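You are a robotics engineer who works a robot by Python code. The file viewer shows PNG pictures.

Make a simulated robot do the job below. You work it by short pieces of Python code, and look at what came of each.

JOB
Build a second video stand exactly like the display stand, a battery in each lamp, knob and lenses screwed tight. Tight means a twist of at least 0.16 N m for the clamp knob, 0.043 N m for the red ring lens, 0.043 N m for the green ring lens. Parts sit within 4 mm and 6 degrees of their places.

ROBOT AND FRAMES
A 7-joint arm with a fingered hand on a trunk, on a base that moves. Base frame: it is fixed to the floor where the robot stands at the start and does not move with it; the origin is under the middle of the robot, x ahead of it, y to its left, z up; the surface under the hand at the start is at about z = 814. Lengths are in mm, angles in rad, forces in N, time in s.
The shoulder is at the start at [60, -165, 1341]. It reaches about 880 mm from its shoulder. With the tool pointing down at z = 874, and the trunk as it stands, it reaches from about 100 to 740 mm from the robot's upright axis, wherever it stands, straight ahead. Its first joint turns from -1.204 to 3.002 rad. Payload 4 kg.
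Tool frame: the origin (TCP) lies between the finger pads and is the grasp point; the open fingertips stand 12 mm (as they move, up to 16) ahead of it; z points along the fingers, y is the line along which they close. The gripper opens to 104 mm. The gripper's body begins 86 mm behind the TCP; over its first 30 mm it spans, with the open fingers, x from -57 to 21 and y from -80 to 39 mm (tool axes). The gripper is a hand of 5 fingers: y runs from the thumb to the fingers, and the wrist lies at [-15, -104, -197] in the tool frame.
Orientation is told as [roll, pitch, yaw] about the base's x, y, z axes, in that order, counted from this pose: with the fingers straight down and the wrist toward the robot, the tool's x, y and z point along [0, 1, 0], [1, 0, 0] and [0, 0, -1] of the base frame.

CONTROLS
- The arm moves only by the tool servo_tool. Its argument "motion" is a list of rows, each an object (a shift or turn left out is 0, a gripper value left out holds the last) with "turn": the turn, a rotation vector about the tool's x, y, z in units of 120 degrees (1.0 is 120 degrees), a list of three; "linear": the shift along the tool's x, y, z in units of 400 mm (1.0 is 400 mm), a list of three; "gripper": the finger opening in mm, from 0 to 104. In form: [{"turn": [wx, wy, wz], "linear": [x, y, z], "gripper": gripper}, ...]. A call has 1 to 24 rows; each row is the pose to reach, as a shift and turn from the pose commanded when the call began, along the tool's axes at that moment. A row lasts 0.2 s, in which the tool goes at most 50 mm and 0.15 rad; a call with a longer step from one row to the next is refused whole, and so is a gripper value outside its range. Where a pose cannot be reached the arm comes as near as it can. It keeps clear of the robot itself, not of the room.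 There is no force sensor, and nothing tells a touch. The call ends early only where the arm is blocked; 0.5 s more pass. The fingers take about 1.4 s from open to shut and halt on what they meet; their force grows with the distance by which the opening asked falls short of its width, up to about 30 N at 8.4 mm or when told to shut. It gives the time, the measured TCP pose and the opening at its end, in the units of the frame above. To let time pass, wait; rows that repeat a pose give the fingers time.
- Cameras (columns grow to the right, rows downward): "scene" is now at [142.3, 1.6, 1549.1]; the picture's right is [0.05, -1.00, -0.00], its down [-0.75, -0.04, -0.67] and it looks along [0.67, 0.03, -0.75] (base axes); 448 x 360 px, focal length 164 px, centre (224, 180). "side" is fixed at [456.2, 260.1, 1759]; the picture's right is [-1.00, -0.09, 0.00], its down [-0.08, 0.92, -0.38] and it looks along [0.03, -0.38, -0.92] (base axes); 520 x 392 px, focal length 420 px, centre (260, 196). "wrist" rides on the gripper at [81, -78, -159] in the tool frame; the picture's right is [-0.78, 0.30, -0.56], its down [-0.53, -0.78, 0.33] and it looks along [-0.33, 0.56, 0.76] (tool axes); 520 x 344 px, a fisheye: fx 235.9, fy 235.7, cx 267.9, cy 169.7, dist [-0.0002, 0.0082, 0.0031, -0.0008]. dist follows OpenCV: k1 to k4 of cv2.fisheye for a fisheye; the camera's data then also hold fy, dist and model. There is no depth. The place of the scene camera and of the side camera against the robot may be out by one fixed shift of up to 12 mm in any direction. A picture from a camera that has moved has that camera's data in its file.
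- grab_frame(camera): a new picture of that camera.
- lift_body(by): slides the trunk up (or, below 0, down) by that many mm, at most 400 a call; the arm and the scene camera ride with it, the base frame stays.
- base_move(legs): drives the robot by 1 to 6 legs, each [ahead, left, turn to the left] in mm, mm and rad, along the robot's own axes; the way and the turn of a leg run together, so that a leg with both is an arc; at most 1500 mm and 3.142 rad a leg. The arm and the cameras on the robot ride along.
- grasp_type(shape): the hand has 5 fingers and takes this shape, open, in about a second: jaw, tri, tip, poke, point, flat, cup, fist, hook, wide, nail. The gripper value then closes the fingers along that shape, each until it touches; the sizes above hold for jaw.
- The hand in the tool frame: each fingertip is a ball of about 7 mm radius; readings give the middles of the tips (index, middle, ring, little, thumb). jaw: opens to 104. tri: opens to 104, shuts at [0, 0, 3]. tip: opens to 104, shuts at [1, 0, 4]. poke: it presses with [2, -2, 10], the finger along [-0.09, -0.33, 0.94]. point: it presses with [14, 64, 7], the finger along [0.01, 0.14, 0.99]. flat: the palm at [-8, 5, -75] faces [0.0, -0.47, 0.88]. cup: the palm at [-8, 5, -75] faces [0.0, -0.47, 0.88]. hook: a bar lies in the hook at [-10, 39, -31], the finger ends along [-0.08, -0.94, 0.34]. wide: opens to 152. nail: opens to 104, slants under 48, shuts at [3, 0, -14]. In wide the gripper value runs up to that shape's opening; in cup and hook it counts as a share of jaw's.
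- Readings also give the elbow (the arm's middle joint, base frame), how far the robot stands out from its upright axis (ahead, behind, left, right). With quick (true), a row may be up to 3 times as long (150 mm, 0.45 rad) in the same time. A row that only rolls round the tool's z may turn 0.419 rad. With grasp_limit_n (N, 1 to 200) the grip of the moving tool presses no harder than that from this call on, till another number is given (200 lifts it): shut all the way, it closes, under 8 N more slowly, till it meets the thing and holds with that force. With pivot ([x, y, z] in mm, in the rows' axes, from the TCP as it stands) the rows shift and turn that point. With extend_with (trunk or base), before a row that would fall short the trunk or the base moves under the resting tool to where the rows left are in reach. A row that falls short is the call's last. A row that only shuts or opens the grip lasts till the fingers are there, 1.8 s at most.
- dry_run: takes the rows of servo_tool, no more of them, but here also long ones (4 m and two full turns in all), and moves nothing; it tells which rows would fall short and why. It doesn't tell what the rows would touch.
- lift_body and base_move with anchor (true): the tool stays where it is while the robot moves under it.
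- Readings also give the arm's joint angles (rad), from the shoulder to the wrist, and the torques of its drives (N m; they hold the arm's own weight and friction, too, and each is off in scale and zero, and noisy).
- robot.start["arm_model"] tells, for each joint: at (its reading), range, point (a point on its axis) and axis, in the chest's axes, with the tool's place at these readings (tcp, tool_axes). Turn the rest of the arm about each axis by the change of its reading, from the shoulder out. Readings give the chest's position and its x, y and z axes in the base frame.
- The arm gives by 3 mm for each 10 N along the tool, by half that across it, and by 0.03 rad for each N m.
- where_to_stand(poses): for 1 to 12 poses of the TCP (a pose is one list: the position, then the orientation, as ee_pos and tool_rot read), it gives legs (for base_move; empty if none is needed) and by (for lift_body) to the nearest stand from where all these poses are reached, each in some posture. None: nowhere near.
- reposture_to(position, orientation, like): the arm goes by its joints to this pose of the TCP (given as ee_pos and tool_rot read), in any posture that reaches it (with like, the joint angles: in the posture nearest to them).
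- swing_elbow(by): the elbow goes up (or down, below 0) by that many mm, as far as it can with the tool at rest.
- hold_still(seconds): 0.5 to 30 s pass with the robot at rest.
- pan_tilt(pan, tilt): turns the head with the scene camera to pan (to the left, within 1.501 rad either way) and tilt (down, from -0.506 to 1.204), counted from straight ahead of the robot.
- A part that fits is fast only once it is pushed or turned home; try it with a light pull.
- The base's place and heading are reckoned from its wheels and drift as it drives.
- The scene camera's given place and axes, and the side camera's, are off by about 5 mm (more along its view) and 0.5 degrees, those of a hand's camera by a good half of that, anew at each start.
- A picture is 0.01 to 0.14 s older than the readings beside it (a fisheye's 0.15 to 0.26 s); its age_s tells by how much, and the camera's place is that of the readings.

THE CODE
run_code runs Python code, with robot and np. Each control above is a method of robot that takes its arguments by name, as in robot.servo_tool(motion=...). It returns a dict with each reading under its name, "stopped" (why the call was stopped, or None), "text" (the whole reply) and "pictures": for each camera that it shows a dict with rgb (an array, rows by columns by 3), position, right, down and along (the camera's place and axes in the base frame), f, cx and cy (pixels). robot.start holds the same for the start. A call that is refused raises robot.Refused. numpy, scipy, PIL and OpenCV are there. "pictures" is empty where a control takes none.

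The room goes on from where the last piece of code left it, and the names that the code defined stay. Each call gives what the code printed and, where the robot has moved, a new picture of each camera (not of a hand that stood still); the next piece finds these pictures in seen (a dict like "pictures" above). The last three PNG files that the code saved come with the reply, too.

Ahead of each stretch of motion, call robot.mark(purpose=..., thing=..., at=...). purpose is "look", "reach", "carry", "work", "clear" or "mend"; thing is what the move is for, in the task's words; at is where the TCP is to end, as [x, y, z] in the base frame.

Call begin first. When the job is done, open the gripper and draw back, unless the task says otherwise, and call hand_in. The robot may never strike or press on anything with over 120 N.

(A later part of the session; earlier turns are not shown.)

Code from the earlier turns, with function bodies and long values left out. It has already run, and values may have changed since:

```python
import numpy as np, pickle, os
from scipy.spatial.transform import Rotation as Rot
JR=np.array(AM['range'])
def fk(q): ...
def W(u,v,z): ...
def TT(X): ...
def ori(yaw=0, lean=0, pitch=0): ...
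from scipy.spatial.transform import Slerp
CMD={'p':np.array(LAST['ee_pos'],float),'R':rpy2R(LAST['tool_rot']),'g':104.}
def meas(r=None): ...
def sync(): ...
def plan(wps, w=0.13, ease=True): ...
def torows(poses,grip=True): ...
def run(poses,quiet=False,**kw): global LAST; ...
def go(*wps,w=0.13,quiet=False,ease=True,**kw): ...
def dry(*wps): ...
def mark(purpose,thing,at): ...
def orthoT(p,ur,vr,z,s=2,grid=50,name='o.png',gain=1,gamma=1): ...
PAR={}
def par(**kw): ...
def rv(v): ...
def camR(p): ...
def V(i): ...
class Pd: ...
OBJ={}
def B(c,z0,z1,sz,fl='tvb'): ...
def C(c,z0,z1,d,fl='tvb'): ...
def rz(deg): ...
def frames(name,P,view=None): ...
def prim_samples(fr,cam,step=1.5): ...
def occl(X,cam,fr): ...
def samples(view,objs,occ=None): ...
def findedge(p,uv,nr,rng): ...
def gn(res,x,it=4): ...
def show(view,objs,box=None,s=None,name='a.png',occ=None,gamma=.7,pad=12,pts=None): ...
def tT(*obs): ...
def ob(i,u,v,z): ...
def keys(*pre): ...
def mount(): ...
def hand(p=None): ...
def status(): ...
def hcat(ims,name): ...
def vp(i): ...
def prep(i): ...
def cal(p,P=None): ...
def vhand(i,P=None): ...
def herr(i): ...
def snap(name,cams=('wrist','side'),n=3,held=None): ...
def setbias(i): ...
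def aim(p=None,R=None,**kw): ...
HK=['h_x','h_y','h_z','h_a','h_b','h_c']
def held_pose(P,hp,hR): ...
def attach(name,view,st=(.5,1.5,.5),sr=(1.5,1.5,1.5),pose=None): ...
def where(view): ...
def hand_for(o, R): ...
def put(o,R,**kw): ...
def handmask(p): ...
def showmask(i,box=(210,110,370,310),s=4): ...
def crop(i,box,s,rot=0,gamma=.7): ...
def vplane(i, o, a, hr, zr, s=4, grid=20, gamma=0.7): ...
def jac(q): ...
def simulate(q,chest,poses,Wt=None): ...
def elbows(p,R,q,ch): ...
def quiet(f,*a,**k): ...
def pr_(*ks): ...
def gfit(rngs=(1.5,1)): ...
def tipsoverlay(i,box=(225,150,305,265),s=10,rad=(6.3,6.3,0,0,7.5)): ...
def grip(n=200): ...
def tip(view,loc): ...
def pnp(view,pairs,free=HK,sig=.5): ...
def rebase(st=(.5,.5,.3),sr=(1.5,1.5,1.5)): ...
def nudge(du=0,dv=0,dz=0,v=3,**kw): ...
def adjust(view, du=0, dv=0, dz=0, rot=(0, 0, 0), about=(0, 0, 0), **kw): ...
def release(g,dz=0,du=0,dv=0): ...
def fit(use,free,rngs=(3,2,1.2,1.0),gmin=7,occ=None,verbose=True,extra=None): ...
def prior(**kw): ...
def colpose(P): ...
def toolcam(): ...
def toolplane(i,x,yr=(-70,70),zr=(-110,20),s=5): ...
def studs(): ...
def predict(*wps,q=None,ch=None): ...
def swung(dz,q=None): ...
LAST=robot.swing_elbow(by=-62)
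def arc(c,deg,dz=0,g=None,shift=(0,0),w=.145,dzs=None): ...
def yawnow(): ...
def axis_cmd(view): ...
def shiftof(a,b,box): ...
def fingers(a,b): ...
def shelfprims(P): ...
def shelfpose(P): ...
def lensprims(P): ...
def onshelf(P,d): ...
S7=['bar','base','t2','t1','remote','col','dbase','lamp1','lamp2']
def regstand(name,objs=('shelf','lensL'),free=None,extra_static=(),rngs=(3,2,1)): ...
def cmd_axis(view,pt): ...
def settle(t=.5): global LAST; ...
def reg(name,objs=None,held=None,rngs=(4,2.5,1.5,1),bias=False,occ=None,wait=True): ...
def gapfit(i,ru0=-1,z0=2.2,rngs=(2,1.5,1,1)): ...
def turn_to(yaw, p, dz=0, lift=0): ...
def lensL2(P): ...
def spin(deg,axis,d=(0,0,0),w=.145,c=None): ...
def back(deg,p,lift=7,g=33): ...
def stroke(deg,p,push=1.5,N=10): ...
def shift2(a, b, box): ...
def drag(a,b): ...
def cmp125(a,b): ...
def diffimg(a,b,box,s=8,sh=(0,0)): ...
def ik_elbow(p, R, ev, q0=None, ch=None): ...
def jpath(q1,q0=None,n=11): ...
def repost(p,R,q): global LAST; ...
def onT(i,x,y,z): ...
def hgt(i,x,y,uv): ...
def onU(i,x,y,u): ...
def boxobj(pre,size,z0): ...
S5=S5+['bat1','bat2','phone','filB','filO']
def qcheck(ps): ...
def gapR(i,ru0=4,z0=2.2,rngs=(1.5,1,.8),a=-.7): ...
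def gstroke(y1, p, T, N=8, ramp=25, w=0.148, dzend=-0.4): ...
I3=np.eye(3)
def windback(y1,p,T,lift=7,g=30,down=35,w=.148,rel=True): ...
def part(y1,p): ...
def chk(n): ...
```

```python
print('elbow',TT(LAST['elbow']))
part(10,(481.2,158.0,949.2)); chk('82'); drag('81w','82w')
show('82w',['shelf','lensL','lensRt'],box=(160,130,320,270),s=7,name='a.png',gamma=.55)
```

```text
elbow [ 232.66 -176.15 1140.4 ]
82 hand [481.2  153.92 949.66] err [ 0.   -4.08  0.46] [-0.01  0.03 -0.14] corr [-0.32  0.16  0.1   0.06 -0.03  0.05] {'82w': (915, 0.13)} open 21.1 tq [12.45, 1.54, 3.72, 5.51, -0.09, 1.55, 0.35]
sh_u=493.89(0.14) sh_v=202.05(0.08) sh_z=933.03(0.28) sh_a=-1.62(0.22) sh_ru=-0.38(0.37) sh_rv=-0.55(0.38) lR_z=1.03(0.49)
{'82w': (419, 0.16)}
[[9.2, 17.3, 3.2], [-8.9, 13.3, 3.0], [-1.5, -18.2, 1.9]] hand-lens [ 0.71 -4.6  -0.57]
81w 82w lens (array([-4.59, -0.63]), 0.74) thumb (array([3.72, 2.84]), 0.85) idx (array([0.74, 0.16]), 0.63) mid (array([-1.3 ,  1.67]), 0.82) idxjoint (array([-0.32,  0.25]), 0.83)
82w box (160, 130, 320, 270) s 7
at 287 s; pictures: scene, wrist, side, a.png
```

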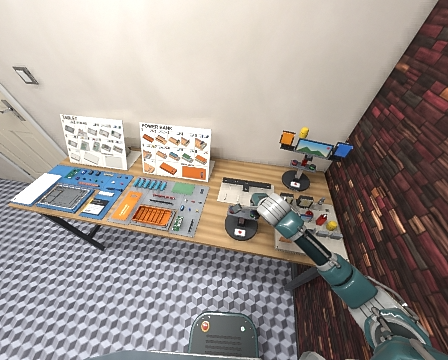

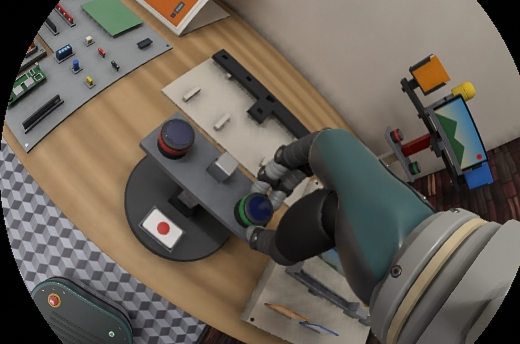

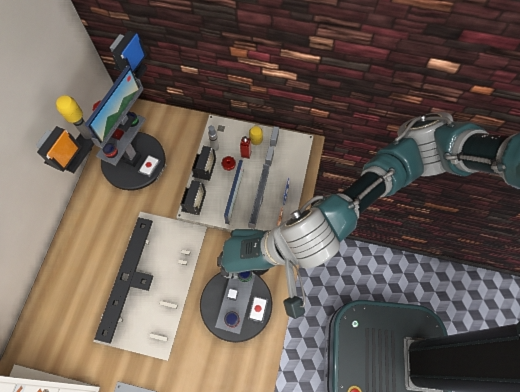

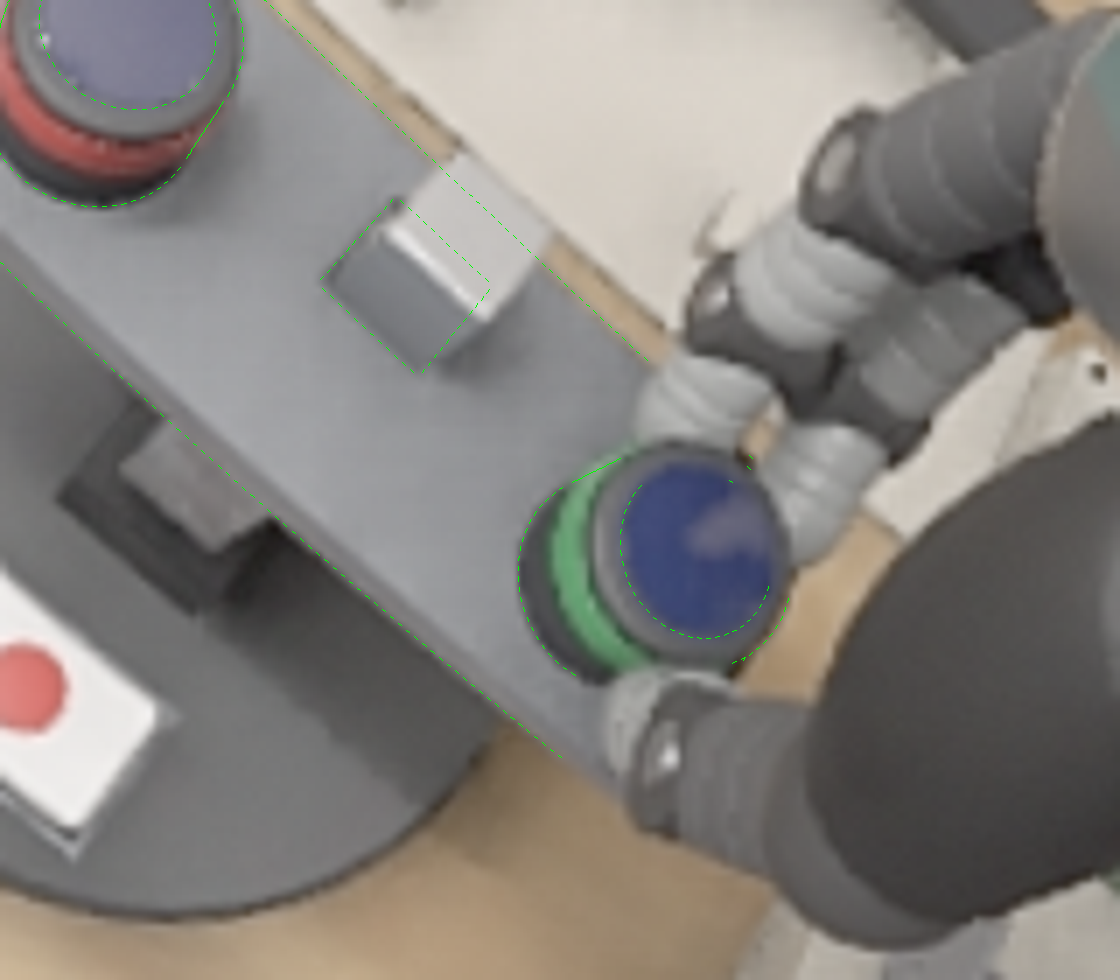

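```python
tq0=np.array(LAST['joint torques'])
part(-15,(481.4,159.0,949.2)); chk('83'); drag('82w','83w'); tq1=np.array(LAST['joint torques']); q83=LAST['joint angles']
show('83w',['shelf','lensL','lensRt'],box=(140,130,320,280),s=7,name='a.png',gamma=.55)
```

```text
83 hand [480.71 154.05 949.86] err [-0.69 -4.95  0.66] [-0.41 -0.2  -0.25] corr [-0.48  0.19  0.3   0.06 -0.1   0.03] {'83w': (1154, 0.12)} open 20.0 tq [13.68, -2.15, 2.15, 6.05, 0.11, 2.25, 0.55]
sh_u=493.91(0.10) sh_v=202.28(0.08) sh_z=933.19(0.30) sh_a=-1.17(0.12) sh_ru=-1.47(0.29) sh_rv=-0.07(0.29) lR_z=0.88(0.44)
{'83w': (473, 0.15)}
[[8.3, 17.0, 2.9], [-7.7, 12.3, 3.7], [-6.4, -17.4, 1.8]] hand-lens [-0.28 -4.94 -1.31]
82w 83w lens (array([-0.23,  1.04]), 0.91) thumb (array([3.35, 0.79]), 0.9) idx (array([0.11, 1.01]), 0.83) mid (array([0.07, 1.83]), 0.98) idxjoint (array([0.26, 0.91]), 0.98)
83w box (140, 130, 320, 280) s 7
at 289 s; pictures: scene, wrist, side, a.png
```

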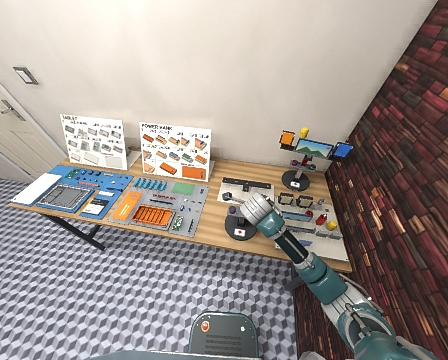

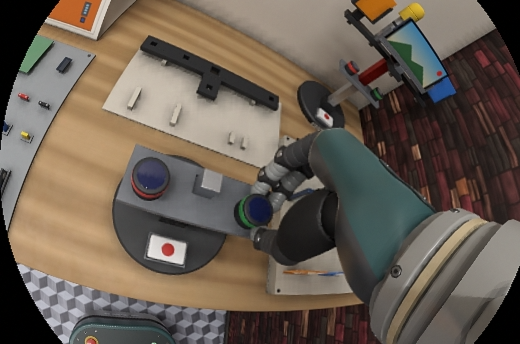

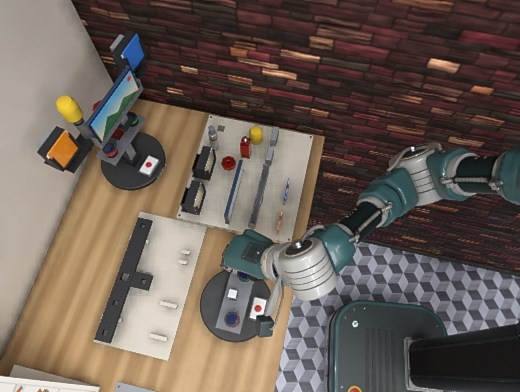

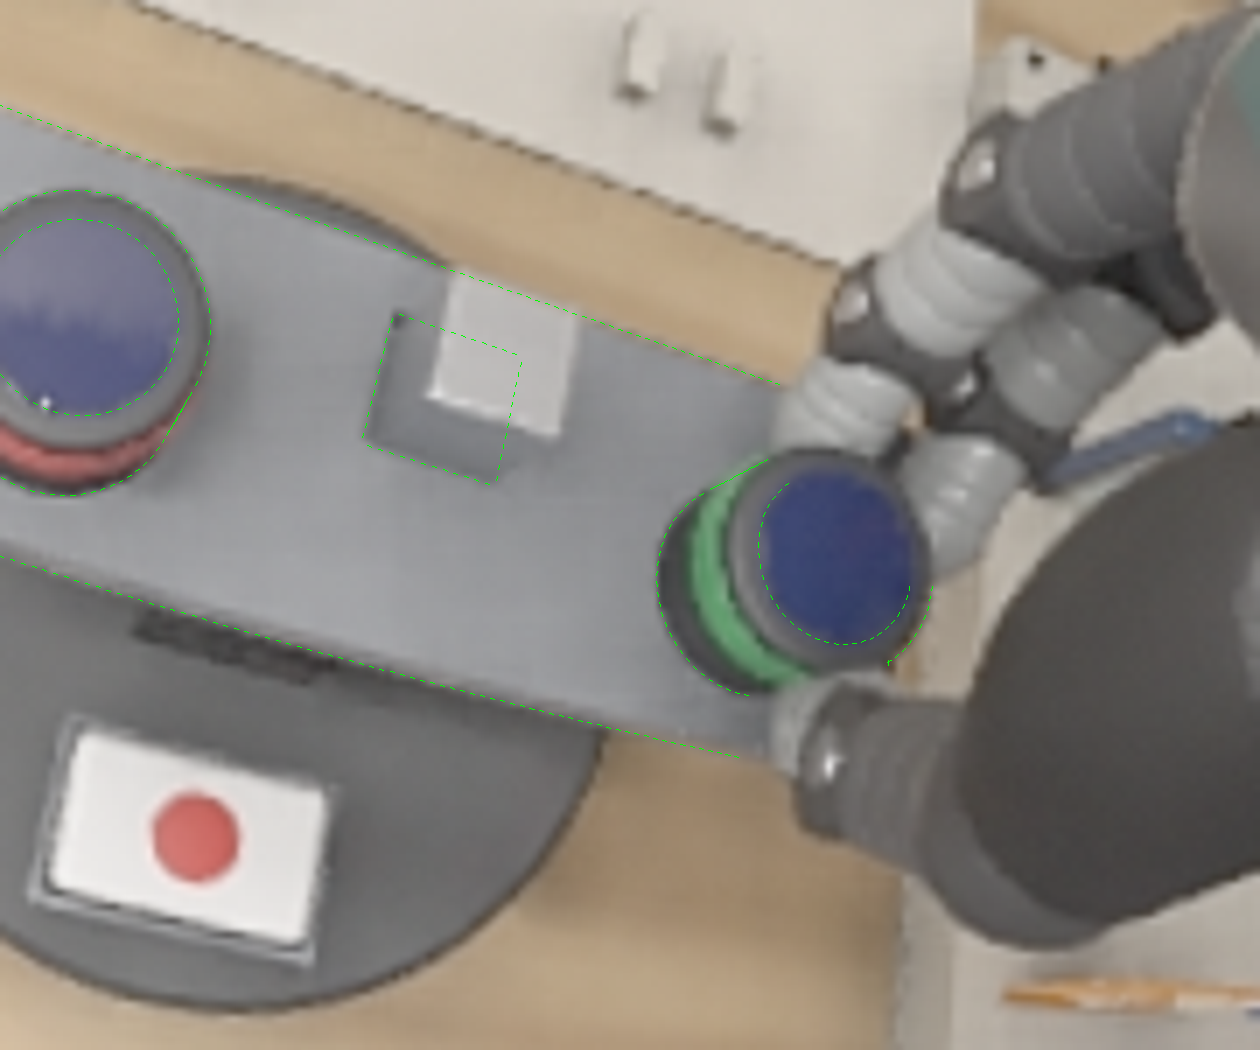

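```python
mark('clear','green ring lens',W(481.4,158,985))
release(36,dv=-1.5)
reg('84',S7,occ=['shelf','lensL','lensRt']); gapR('84w',0,.8,rngs=(3,2,1,.8),a=-1)
tq2=np.array(LAST['joint torques']); J=jac(np.array(q83))[0]; print(J.round(2))
Js=J.copy(); Js[:3]/=1000
w=np.linalg.lstsq(Js.T*np.array([.3,.3,.4,.4,1,1,2])[:,None],(tq1-tq2)*np.array([.3,.3,.4,.4,1,1,2]),rcond=None)[0]; print(tq1-tq2,TT(w[:3]),TT(w[3:]))
show('84w',['shelf','lensL','lensRt'],box=(140,130,320,280),s=7,name='a.png',gamma=.55)
```

```text
84 hand [482.89 158.21 949.46] err [1.49 0.71 0.26] [-0.14 -0.19 -0.02] corr [-0.23  0.06 -0.85  0.03  0.02  0.12] {'84w': (1135, 0.13)} open 35.0 tq [11.1, 2.53, 3.07, 5.38, -0.45, 0.41, 0.05]
sh_u=493.85(0.11) sh_v=201.80(0.09) sh_z=932.91(0.31) sh_a=-0.60(0.12) sh_ru=0.24(0.29) sh_rv=-0.53(0.29) lR_z=0.92(0.43)
{'84w': (496, 0.17)}
[[ 390.49   17.81  215.1   -28.61 -126.5   153.12   24.93]
 [   0.77 -507.12 -254.23  211.71  158.89  147.98   27.87]
 [ 428.99  -51.99  200.43  313.59  -90.11   57.1     8.71]
 [   0.     -0.95    0.29    0.49    0.62    0.47    0.55]
 [  -1.     -0.     -0.43   -0.7     0.7    -0.7    -0.25]
 [   0.     -0.32   -0.86    0.52    0.35    0.54   -0.79]]
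[ 2.58 -4.68 -0.92  0.67  0.56  1.84  0.5 ] [ 7.81 12.42 -0.67] [-0.77  0.7  -0.66]
84w box (140, 130, 320, 280) s 7
at 290 s; pictures: scene, wrist, side, a.png
```

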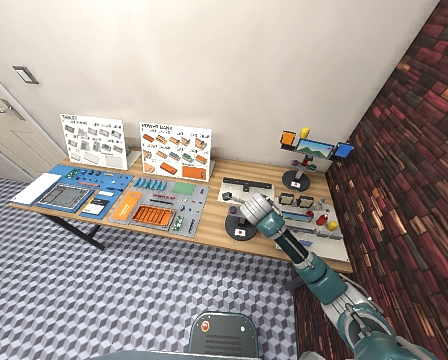

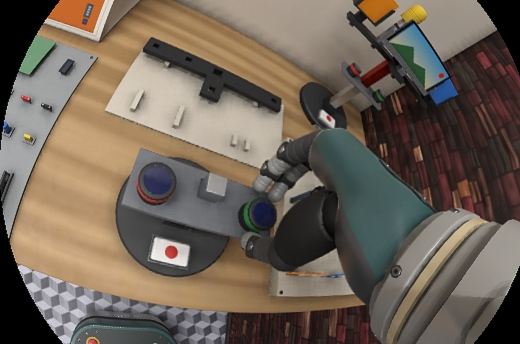

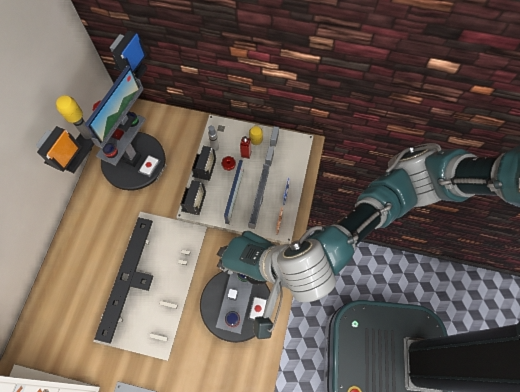

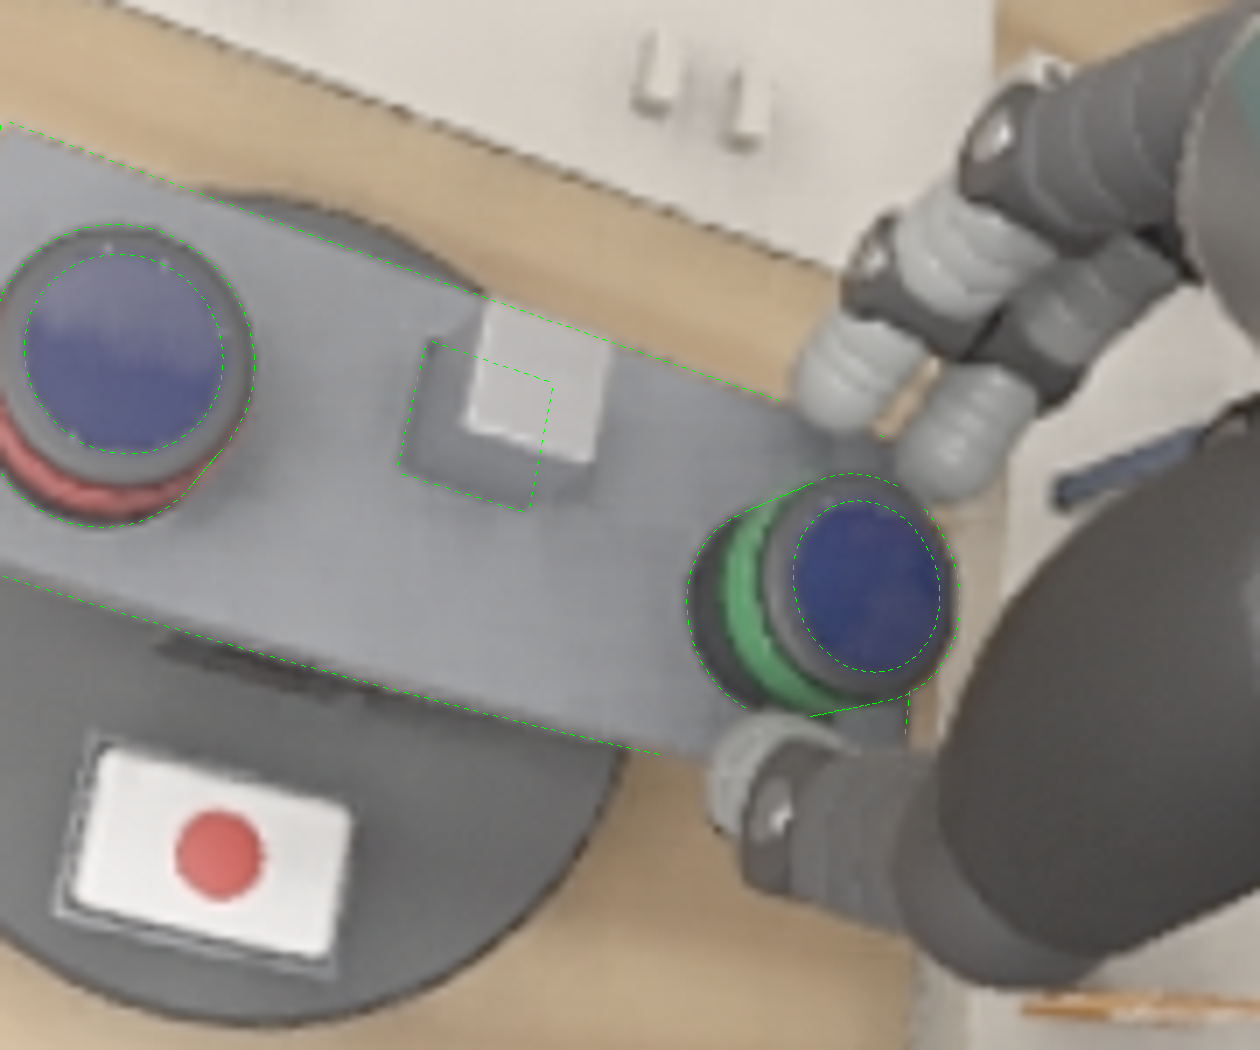

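```python
def family(p,R,ch=None,q0=None,step=.03):
    # all postures along the self-motion that keep inside the joint limits
    ch=np.array(LAST['chest position']) if ch is None else np.array(ch,float)
    q=np.array(q0 if q0 is not None else LAST['joint angles'],float); p0,R0=fk(q)[:2]; sl=Slerp([0,1],Rot.from_matrix([R0,R]))
    q=simulate(q,ch,[(p0+ch+(p-ch-p0)*t,sl(t).as_matrix(),0) for t in np.linspace(0,1,14)[1:]]+[(p,R,0)])[-1]
    if np.linalg.norm(fk(q)[0]+ch-p)>2: return []
    out=[]
    for sg in(1,-1):
        x=q.copy(); prev=None; L=[]
        for i in range(70):
            n=np.linalg.svd(jac(x)[0])[2][-1]
            n=n*np.sign(n@prev) if prev is not None else n*sg*np.sign(n[2])
            prev=n; x=x+step*2*n
            J,pp,RR=jac(x); x=x+np.linalg.pinv(J)@np.r_[p-ch-pp,Rot.from_matrix(R@RR.T).as_rotvec()]
            L.append((x.copy(),np.minimum(x-JR[:,0],JR[:,1]-x).min(),TT(fk(x)[2][3]+ch)))
        out=L[::-1]+out if sg==-1 else L
    return out
def report(name,p,R,ch=None,m=.12):
    F=family(W(*p),R,ch)
    if not F: print(name,'out of reach'); return
    ok=[f for f in F if f[1]>m and f[2][1]>-185]
    best=max([f for f in F if f[2][1]>-185] or F,key=lambda f:f[1])
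    print(name,'best',best[1].round(2),best[2].round(),'q6',best[0][5].round(2),'| ok v',(min(f[2][1] for f in ok).round(),max(f[2][1] for f in ok).round()) if ok else None,'z',(min(f[2][2] for f in ok).round(),max(f[2][2] for f in ok).round()) if ok else None)
ch=np.array(LAST['chest position']); print(TT(fk(LAST['joint angles'])[2][1]+ch))
for dz in (0,70):
    c=ch+[0,0,dz]; print('trunk',dz)
    report('redcol pick',(560,-158,872),ori(0,20),c); report('redcol place',(494,201,1025),ori(0,20),c);report('redcol place10',(494,201,1025),ori(0,10),c)
    report('bar pick',(750,202,822),ori(0),c); report('bar place',(494,201,1050),ori(0),c)
    report('lampL',(494,323,1112),ori(90),c); report('lampR',(494,80,1112),ori(90),c); report('lamp2 pick',(640,-88,890),ori(90),c)
    report('phone',(450,201,1145),ori(0),c); report('cradle',(450,201,1070),ori(0),c); report('mic',(494,260,1110),ori(60),c); report('foam',(494,260,1160),ori(60),c)
    report('mic pick',(640,-158,885),ori(0,15),c); report('bat2',(500,-215,846),ori(0,10),c); report('pocket',(658,-88,900),ori(0),c)
```

```text
[  62.88   41.22 1341.7 ]
trunk 0
redcol pick best 0.98 [ 138. -146. 1068.] q6 -1.02 | ok v (np.float64(-181.0), np.float64(141.0)) z (np.float64(1017.0), np.float64(1097.0))
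redcol place best 0.48 [ 395.  -30. 1364.] q6 -1.52 | ok v (np.float64(-65.0), np.float64(152.0)) z (np.float64(1027.0), np.float64(1454.0))
redcol place10 best 0.52 [ 384.  -70. 1357.] q6 -1.4 | ok v (np.float64(-98.0), np.float64(144.0)) z (np.float64(1023.0), np.float64(1449.0))
bar pick out of reach
bar place best 0.44 [ 369. -101. 1390.] q6 -1.21 | ok v (np.float64(-131.0), np.float64(149.0)) z (np.float64(1025.0), np.float64(1465.0))
lampL best 0.88 [ 376.  -70. 1268.] q6 -1.11 | ok v (np.float64(-76.0), np.float64(82.0)) z (np.float64(1104.0), np.float64(1481.0))
lampR best 0.41 [ 262. -182. 1179.] q6 -1.6 | ok v (np.float64(-182.0), np.float64(-121.0)) z (np.float64(1122.0), np.float64(1179.0))
lamp2 pick out of reach
phone best 0.25 [ 327.  -82. 1518.] q6 -1.1 | ok v (np.float64(-135.0), np.float64(-55.0)) z (np.float64(1240.0), np.float64(1551.0))
cradle best 0.28 [ 364.  -81. 1444.] q6 -1.19 | ok v (np.float64(-135.0), np.float64(146.0)) z (np.float64(1022.0), np.float64(1487.0))
mic best 0.59 [ 353. -129. 1397.] q6 -0.67 | ok v (np.float64(-141.0), np.float64(65.0)) z (np.float64(1068.0), np.float64(1491.0))
foam best 0.59 [ 344. -103. 1215.] q6 -1.41 | ok v (np.float64(-141.0), np.float64(20.0)) z (np.float64(1109.0), np.float64(1527.0))
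mic pick best 1.15 [ 228. -182. 1145.] q6 -0.86 | ok v (np.float64(-183.0), np.float64(121.0)) z (np.float64(1053.0), np.float64(1313.0))
bat2 best 0.99 [  78. -153. 1063.] q6 -0.9 | ok v (np.float64(-184.0), np.float64(105.0)) z (np.float64(1013.0), np.float64(1161.0))
pocket best 1.17 [ 251. -183. 1169.] q6 -0.77 | ok v (np.float64(-183.0), np.float64(131.0)) z (np.float64(1061.0), np.float64(1322.0))
trunk 70
redcol pick best 1.19 [ 166. -182. 1176.] q6 -0.79 | ok v (np.float64(-184.0), np.float64(145.0)) z (np.float64(1086.0), np.float64(1341.0))
redcol place best 0.49 [ 393.  -30. 1364.] q6 -1.52 | ok v (np.float64(-61.0), np.float64(145.0)) z (np.float64(1085.0), np.float64(1457.0))
redcol place10 best 0.6 [ 378.  -72. 1352.] q6 -1.41 | ok v (np.float64(-94.0), np.float64(145.0)) z (np.float64(1082.0), np.float64(1455.0))
bar pick out of reach
bar place best 0.52 [ 371. -102. 1386.] q6 -1.23 | ok v (np.float64(-127.0), np.float64(136.0)) z (np.float64(1081.0), np.float64(1473.0))
lampL best 0.92 [ 372.  -71. 1323.] q6 -0.95 | ok v (np.float64(-72.0), np.float64(134.0)) z (np.float64(1141.0), np.float64(1507.0))
lampR best 0.51 [ 242. -180. 1225.] q6 -1.49 | ok v (np.float64(-180.0), np.float64(-87.0)) z (np.float64(1149.0), np.float64(1225.0))
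lamp2 pick out of reach
phone best 0.28 [ 362.  -83. 1516.] q6 -1.2 | ok v (np.float64(-135.0), np.float64(147.0)) z (np.float64(1094.0), np.float64(1567.0))
cradle best 0.36 [ 377.  -90. 1427.] q6 -1.27 | ok v (np.float64(-134.0), np.float64(142.0)) z (np.float64(1076.0), np.float64(1493.0))
mic best 0.64 [ 360. -126. 1412.] q6 -0.63 | ok v (np.float64(-137.0), np.float64(146.0)) z (np.float64(1110.0), np.float64(1515.0))
foam best 0.6 [ 356. -128. 1452.] q6 -0.65 | ok v (np.float64(-140.0), np.float64(86.0)) z (np.float64(1127.0), np.float64(1548.0))
mic pick best 0.95 [ 262. -174. 1238.] q6 -0.58 | ok v (np.float64(-177.0), np.float64(90.0)) z (np.float64(1124.0), np.float64(1332.0))
bat2 best 1.08 [  97. -185. 1159.] q6 -0.61 | ok v (np.float64(-185.0), np.float64(83.0)) z (np.float64(1083.0), np.float64(1203.0))
pocket best 0.95 [ 274. -165. 1241.] q6 -0.52 | ok v (np.float64(-168.0), np.float64(101.0)) z (np.float64(1131.0), np.float64(1341.0))
at 290 s; pictures: none, as the robot has not moved
```

```python
print(TT(LAST['elbow']),yawnow())
RC=ori(0,20); zc=TT(RC[:,2]); pg=np.array([559.9,-158.1,866.5])-4*zc; print(pg,zc)
ph=pg+[0,6,52]
wps=[dict(p=W(482,156,985),b=15,v=25),dict(p=W(500,80,990),R=ori(-10,5),b=40),dict(p=W(*ph),R=RC)]
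qs=predict(*wps)
qm=predict(*wps[:2])[-1]
q1=ik_elbow(W(*ph),RC,-140); jpath(q1,qm)
CMDs=dict(CMD); CMD.update(p=W(*ph),R=RC)
predict(dict(p=W(*pg)),dict(p=W(*(pg+[0,0,60])),b=20),dict(p=W(520,60,1045),b=60),dict(p=W(494,201,1045)),dict(p=W(494,201,1000)),q=q1)
CMD.update(CMDs)
```

```text
[ 194.79  -75.06 1049.5 ] -15.000000000000002
[ 559.9  -156.73  870.26] [ 0.   -0.34 -0.94]
end q [ 0.24  0.98 -0.46  1.66  0.35 -1.06  0.54] elbow [ 163.99 -224.56 1154.3 ] min elbow v -225.0 min wrist v -97.0 limit margins [1.39 0.84 1.9  0.45 2.51 0.26 1.93]
end q [ 0.35  0.62 -0.55  2.07  0.17 -1.66  0.91] elbow [ 201.78 -130.92 1082.75] min elbow v -131.0 min wrist v 100.0 limit margins [1.5  0.84 1.9  0.44 2.7  0.26 1.93]
0.0 tcp [500.  80. 990.] z [-0.02 -0.09 -1.  ] elbow [ 202. -131. 1083.] wrist [ 397.  100. 1188.]
0.1 tcp [512.  63. 984.] z [-0.01 -0.1  -0.99] elbow [ 196. -132. 1080.] wrist [ 409.   85. 1182.]
0.2 tcp [523.  45. 979.] z [-0.01 -0.12 -0.99] elbow [ 190. -133. 1078.] wrist [ 420.   69. 1176.]
0.3 tcp [533.  25. 972.] z [-0.01 -0.15 -0.99] elbow [ 185. -134. 1076.] wrist [ 430.   51. 1169.]
0.4 tcp [541.   4. 966.] z [-0.01 -0.17 -0.99] elbow [ 179. -135. 1074.] wrist [ 438.   32. 1162.]
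0.5 tcp [549. -19. 959.] z [-0.01 -0.19 -0.98] elbow [ 173. -136. 1072.] wrist [ 445.   12. 1155.]
0.6 tcp [554. -43. 952.] z [-0.01 -0.22 -0.98] elbow [ 167. -137. 1071.] wrist [ 450.   -8. 1147.]
0.7 tcp [558. -69. 945.] z [-0.   -0.25 -0.97] elbow [ 160. -138. 1069.] wrist [ 454.  -30. 1139.]
0.8 tcp [561. -95. 937.] z [-0.   -0.28 -0.96] elbow [ 154. -139. 1068.] wrist [ 456.  -52. 1130.]
0.9 tcp [ 561. -122.  930.] z [-0.   -0.31 -0.95] elbow [ 148. -140. 1066.] wrist [ 457.  -74. 1122.]
1.0 tcp [ 560. -151.  922.] z [-0.   -0.34 -0.94] elbow [ 141. -141. 1065.] wrist [ 455.  -97. 1113.]
end q [ 0.39  0.1  -0.62  1.89 -0.37 -1.84  0.47] elbow [ 209.7    39.6  1034.42] min elbow v -143.0 min wrist v -103.0 limit margins [1.25 0.48 1.94 0.46 2.49 0.05 2.53]
at 290 s; pictures: none, as the robot has not moved
```

```python
CMDs=dict(CMD)
for ev in (-160,-120,-80,-40):
    CMD.update(CMDs); q1=ik_elbow(W(*ph),RC,ev); CMD.update(p=W(*ph),R=RC); print(ev)
    predict(dict(p=W(*pg)),dict(p=W(*(pg+[0,0,60])),b=20),dict(p=W(520,60,1035),b=60),dict(p=W(494,201,1035)),q=q1)
CMD.update(CMDs)
q1=ik_elbow(W(*ph),RC,-90); jpath(q1,qm)
```

```text
-160
end q [ 0.48  0.12 -0.65  1.94 -0.3  -1.95  0.48] elbow [ 236.56   34.79 1048.83] min elbow v -162.0 min wrist v -103.0 limit margins [1.26 0.52 1.91 0.47 2.56 0.06 2.52]
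-120
end q [ 0.4   0.01 -0.55  1.94 -0.44 -1.9   0.34] elbow [ 210.98   67.06 1036.12] min elbow v -122.0 min wrist v -103.0 limit margins [1.25 0.41 2.02 0.47 2.42 0.11 2.66]
-80
end q [ 0.34 -0.11 -0.45  1.94 -0.57 -1.83  0.21] elbow [ 185.79  102.34 1030.04] min elbow v -83.0 min wrist v -103.0 limit margins [1.27 0.3  2.11 0.47 2.3  0.18 2.79]
-40
end q [ 0.28 -0.24 -0.35  1.94 -0.69 -1.74  0.08] elbow [ 160.53  141.75 1031.32] min elbow v -44.0 min wrist v -103.0 limit margins [1.31 0.16 2.21 0.47 2.17 0.27 2.71]
0.0 tcp [500.  80. 990.] z [-0.02 -0.09 -1.  ] elbow [ 202. -131. 1083.] wrist [ 397.  100. 1188.]
0.1 tcp [515.  66. 989.] z [-0.01 -0.1  -0.99] elbow [ 197. -127. 1078.] wrist [ 411.   86. 1186.]
0.2 tcp [529.  49. 987.] z [ 0.   -0.12 -0.99] elbow [ 192. -123. 1073.] wrist [ 423.   70. 1183.]
0.3 tcp [542.  30. 984.] z [ 0.01 -0.14 -0.99] elbow [ 187. -119. 1068.] wrist [ 434.   53. 1179.]
0.4 tcp [552.   9. 980.] z [ 0.02 -0.16 -0.99] elbow [ 182. -115. 1063.] wrist [ 443.   34. 1174.]
0.5 tcp [560. -14. 974.] z [ 0.02 -0.19 -0.98] elbow [ 176. -111. 1059.] wrist [ 451.   14. 1167.]
0.6 tcp [566. -39. 967.] z [ 0.02 -0.21 -0.98] elbow [ 170. -107. 1054.] wrist [ 456.   -7. 1159.]
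0.7 tcp [569. -66. 958.] z [ 0.02 -0.24 -0.97] elbow [ 164. -103. 1050.] wrist [ 460.  -29. 1150.]
0.8 tcp [569. -93. 948.] z [ 0.02 -0.27 -0.96] elbow [ 157.  -99. 1046.] wrist [ 461.  -51. 1139.]
0.9 tcp [ 566. -122.  936.] z [ 0.01 -0.31 -0.95] elbow [ 151.  -95. 1042.] wrist [ 459.  -74. 1126.]
1.0 tcp [ 560. -151.  922.] z [-0.   -0.34 -0.94] elbow [ 144.  -91. 1038.] wrist [ 455.  -97. 1113.]
at 290 s; pictures: none, as the robot has not moved
```

```python
go(dict(p=W(482,157,985),b=15,v=25),dict(p=W(500,80,990),R=ori(-10,5),g=36),quiet=True)
mark('reach','red column',W(*pg))
repost(W(*ph),RC,q1)
S5=[s for s in S5 if s!='red']
reg('85',S5,occ=['red'],bias=True)
fit({'85w':['red']},['r_u','r_v','r_a'],rngs=(3,2,1))
crop('85w',(60,60,380,320),4).save('b.png')
show('85w',['red','mic','bat1','phone'],box=(130,110,330,300),name='a.png')
```

```text
elbow [ 139.53  -94.64 1038.1 ] [0.126, 0.424, 0.183, 1.679, 0.105, -1.21, -0.098] [ 559.99 -150.39  921.7 ]
85 hand [ 559.66 -150.42  921.72] err [-0.24  0.32 -0.54] [ 0.11 -0.06  0.24] corr [ 0.23  0.26  0.01 -0.02 -0.01 -0.03] {'85w': (1612, 0.23)} open 34.9 tq [10.83, 8.48, 2.21, 6.23, -0.15, 0.74, 0.08]
r_u=559.95(0.12) r_v=-158.07(0.16) r_a=-0.61(0.71)
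{'85w': (226, 0.23)}
85w box (130, 110, 330, 300) s 6
at 294 s; pictures: scene, wrist, side, b.png, a.png
```

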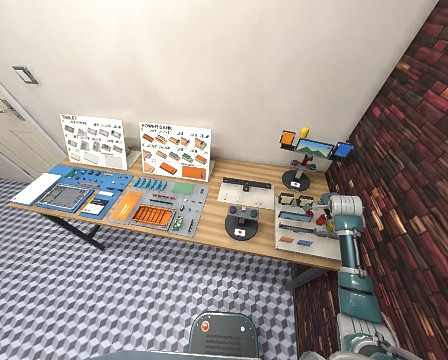

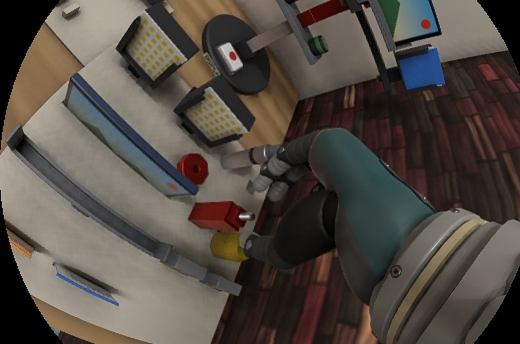

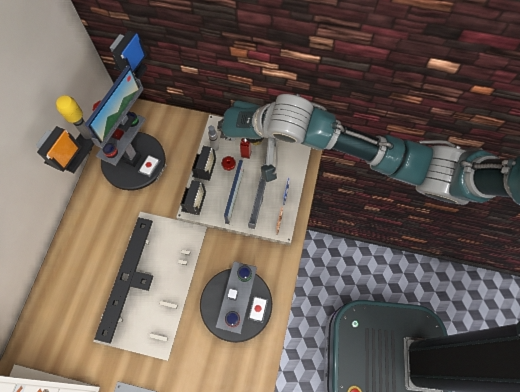

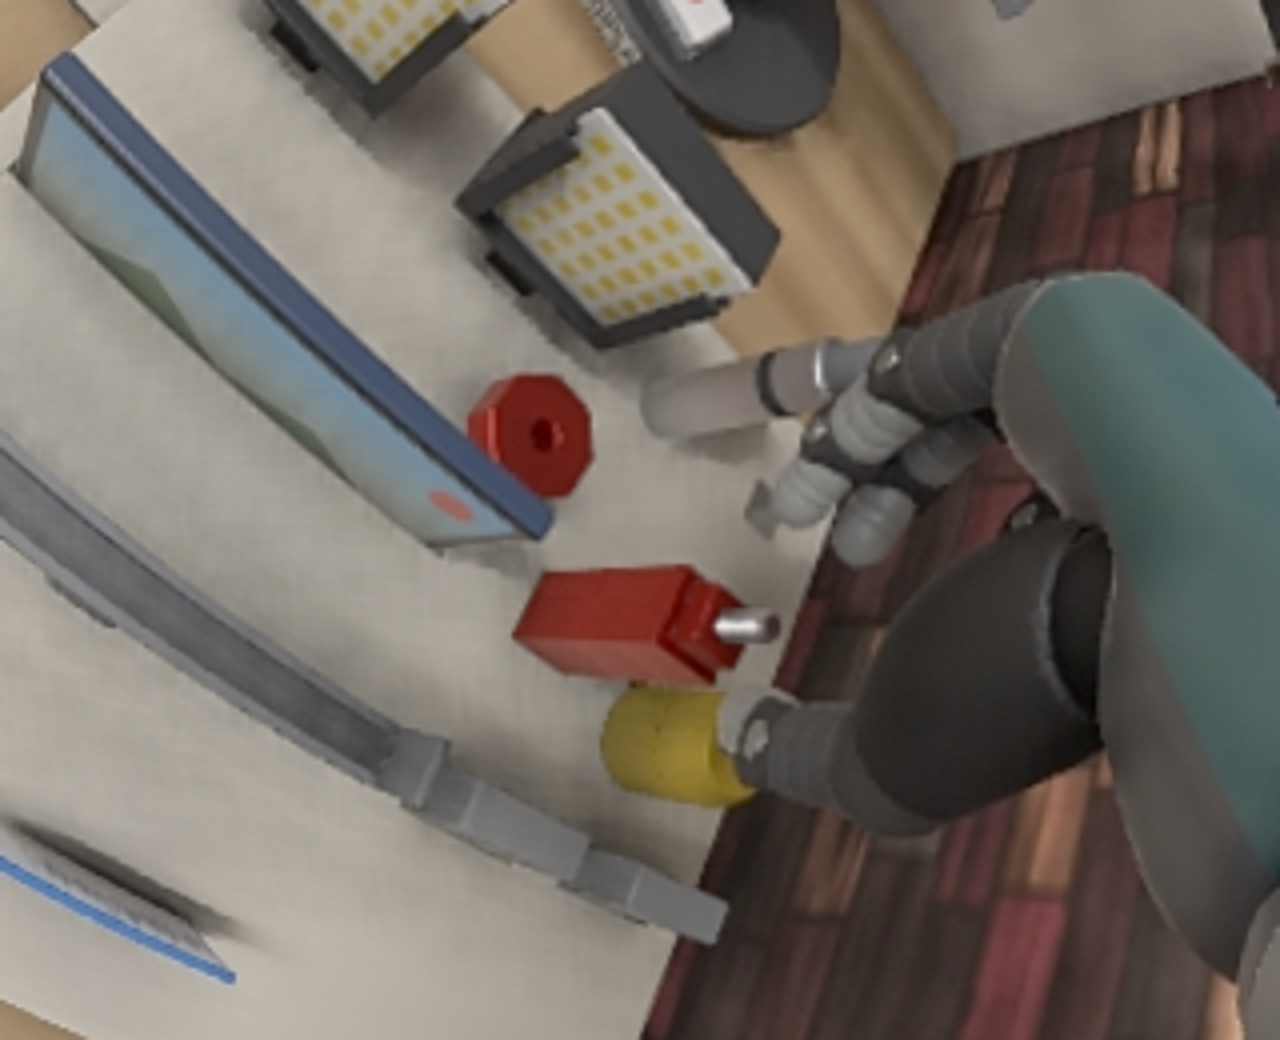

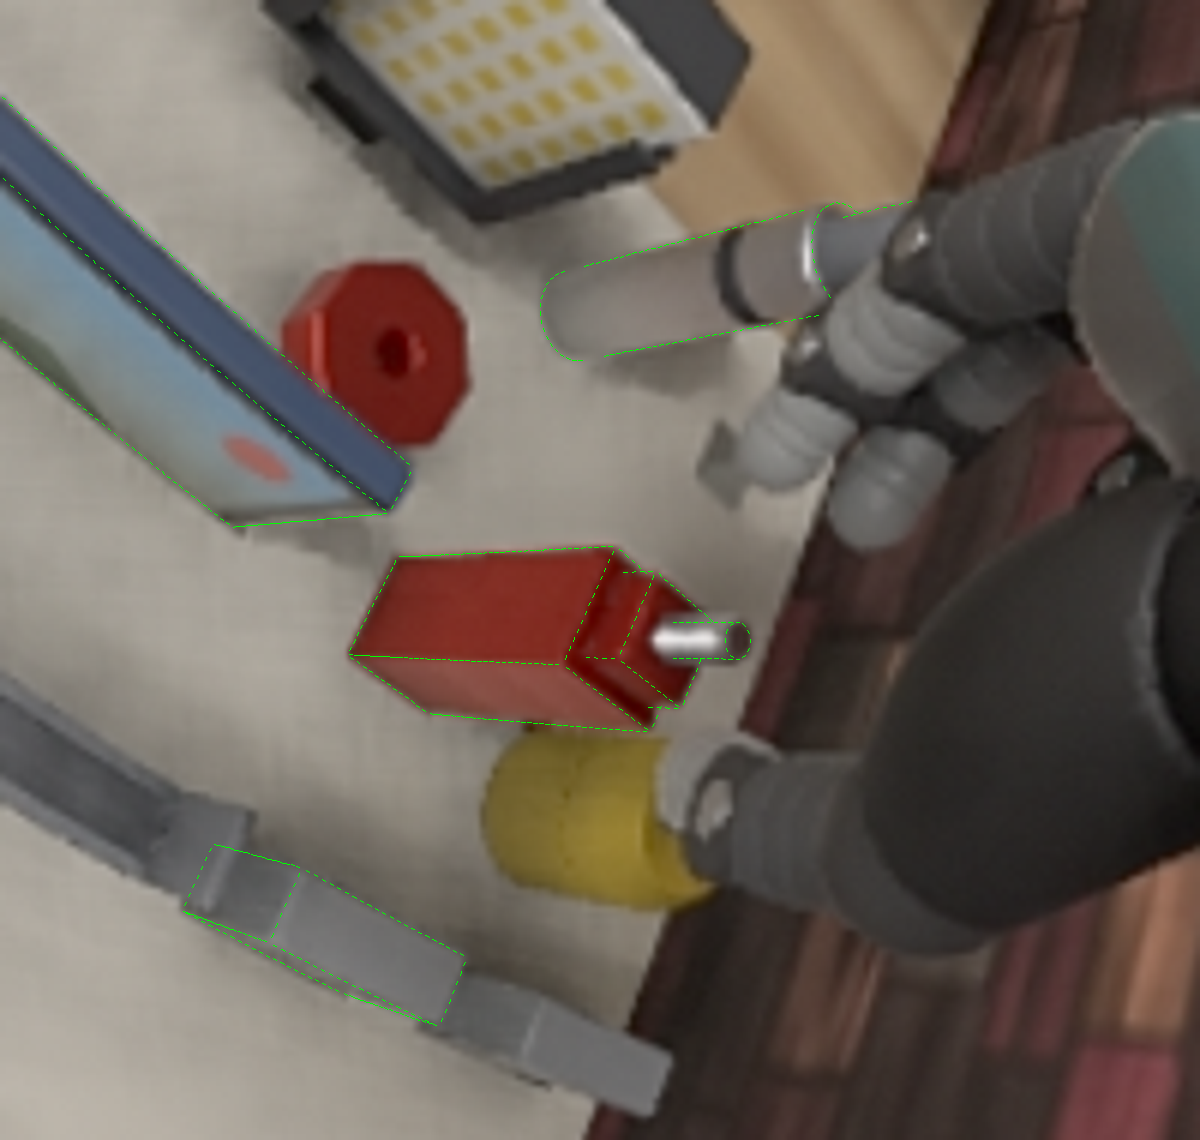

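```python
go(aim(W(*(pg+[0,1.5,14])),RC,g=34,v=18,b=6),aim(W(*pg),RC,g=34,v=7),quiet=True)
grip(13)
reg('86',S5,occ=['red'])
sv=dict(PAR); fit({'86w':['red']},['r_u','r_v','r_a'],rngs=(2,1.5,1))
show('86w',['red'],box=(190,150,330,270),name='a.png')
```

```text
t 296.9 T [ 559.71 -156.34  869.66] err [-0.43  0.71 -1.14] [ 0.23  0.03 -0.02] ee-err [ 0.25  0.76 -0.3 ] open 16.2 tq [10.05, 7.39, 2.15, 6.41, -0.14, 0.73, 0.06] 
[[8.8, 14.2, 4.8], [-9.0, 16.2, 4.2], [-24.8, -6.9, -60.9], [-36.3, -7.2, -66.0], [0.6, -16.3, 2.2]]
86 hand [ 559.9  -156.16  870.08] err [-0.24  0.89 -0.72] [ 0.3  -0.04 -0.05] corr [ 0.    0.02 -0.27  0.06 -0.05  0.04] {'86w': (1468, 0.28)} open 16.0 tq [10.16, 7.48, 2.01, 6.21, -0.13, 0.6, 0.1]
r_u=560.05(0.15) r_v=-158.17(0.22) r_a=0.24(0.79)
{'86w': (116, 0.21)}
86w box (190, 150, 330, 270) s 9
at 297 s; pictures: scene, wrist, side, a.png
```

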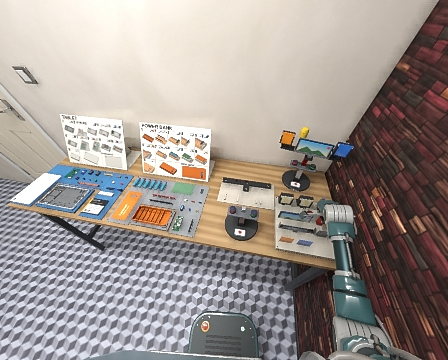

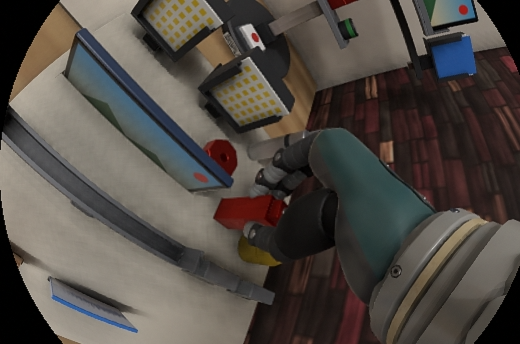

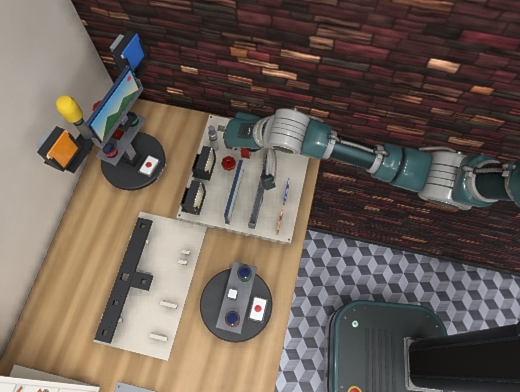

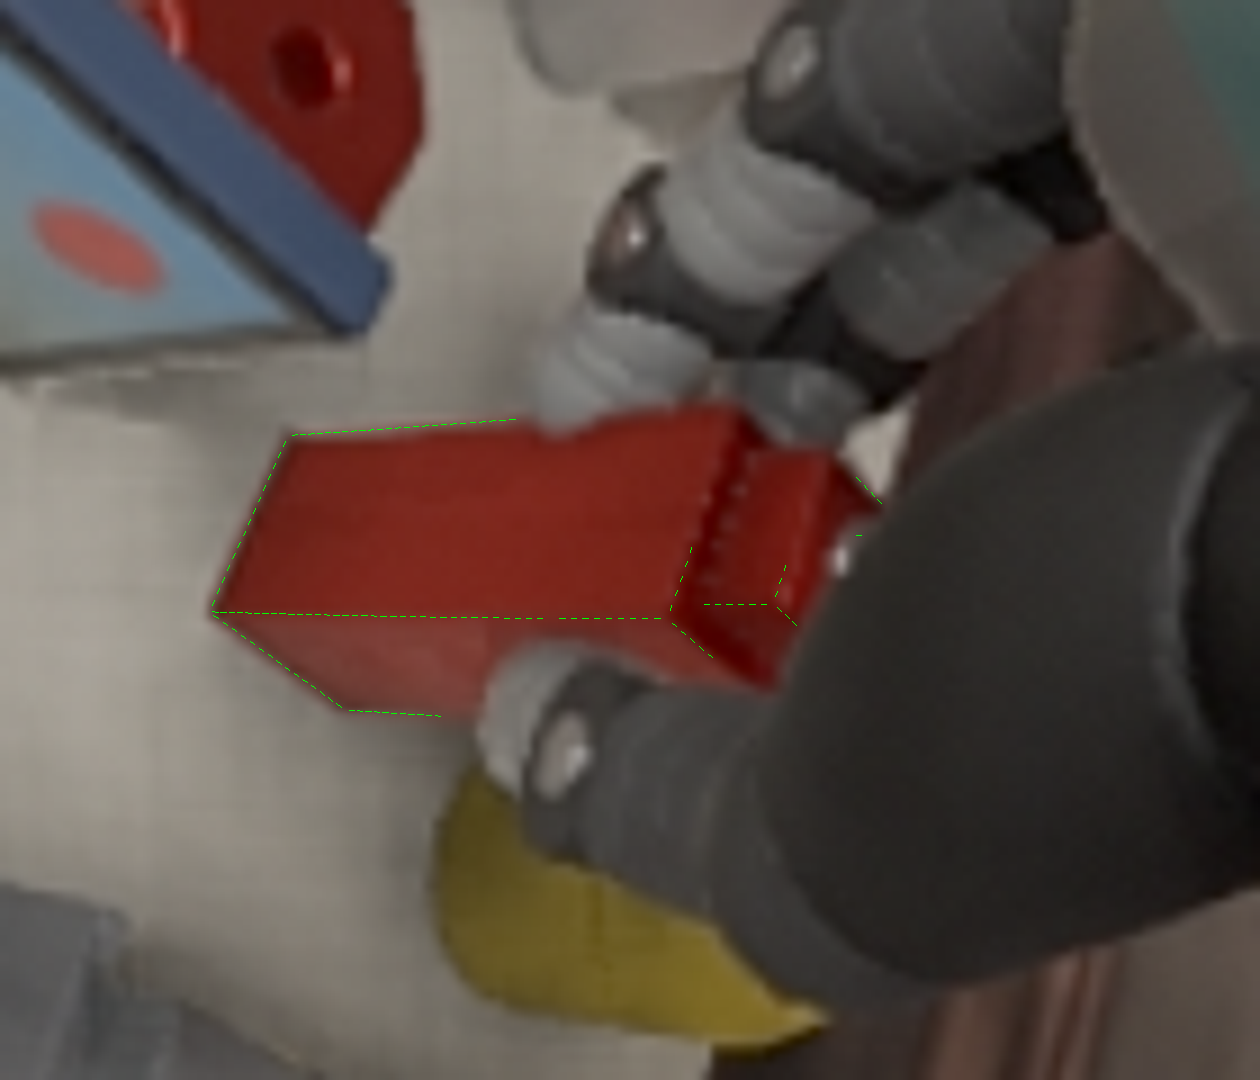

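```python
PAR.update(r_u=560.0,r_v=-158.1,r_a=0); par(r_L=(81,2))
OBJ['redH']=lambda P:((P.r_u,P.r_v,P.r_z),rz(P.r_a),[B((0,0),-P.r_L,0,(P.r_S,)*2,'tvb'),B((0,0),0,P.r_h,(P.r_s,)*2,'tv'),C((0,0),P.r_h,P.r_t,P.r_d,'tv')])
attach('redH','86w',st=(.6,.8,.6),sr=(2,2,2))
hp,hR=hand_for([493.9,201.6,951.6+15+81],rz(-.8)); print(TT(hp))
p0=TT(CMD['p'])
wps=[dict(p=W(*(p0+[0,0,24])),v=8),dict(p=W(*(p0+[0,0,105])),v=35,b=35),dict(p=W(520,60,1040),b=60),dict(p=hp+[0,0,4],R=hR,b=4),dict(p=hp,R=hR,v=6)]
predict(*wps)
mark('carry','red column',hp)
go(*wps,quiet=True)
S8=S7+['shelf','lensL','lensRt']
PAR.update(lR_z=.85,lL_z=.85)
reg('87',S8,held='redH',occ=['redH'],bias=True)
fit({'87w':['redH']},HK+['r_L'],rngs=(4,3,2,1),occ=[])
where('87w'); print(tip('87w',[0,0,-PAR['r_L']]))
show('87w',['redH','col','shelf','lensL','lensRt'],box=(130,140,330,290),name='a.png')
```

```text
in hand [ -6.45   0.1  -12.18]
[ 493.83  203.54 1033.95]
end q [ 0.37 -0.06 -0.5   1.93 -0.52 -1.87  0.29] elbow [ 199.19   87.46 1032.08] min elbow v -100.0 min wrist v -103.0 limit margins [1.27 0.34 2.06 0.47 2.34 0.12 2.71]
87 hand [ 494.15  203.74 1033.6 ] err [ 0.32  0.2  -0.35] [ 0.2  -0.12  0.23] corr [-0.42  0.33 -0.46  0.01  0.08 -0.01] {'87w': (1385, 0.12)} open 15.5 tq [13.23, -2.89, 0.98, 5.52, -0.52, 0.58, 0.05]
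h_x=0.10(0.34) h_y=0.17(0.30) h_z=0.11(0.49) h_a=-0.37(0.68) h_b=0.98(0.46) h_c=-1.58(0.74) r_L=79.87(1.46)
{'87w': (166, 0.28)}
held at [ 494.37  201.8  1047.11] rot [-0.17  0.87 -2.14]
[493.15 201.59 967.25]
87w box (130, 140, 330, 290) s 6
at 302 s; pictures: scene, wrist, side, a.png
```

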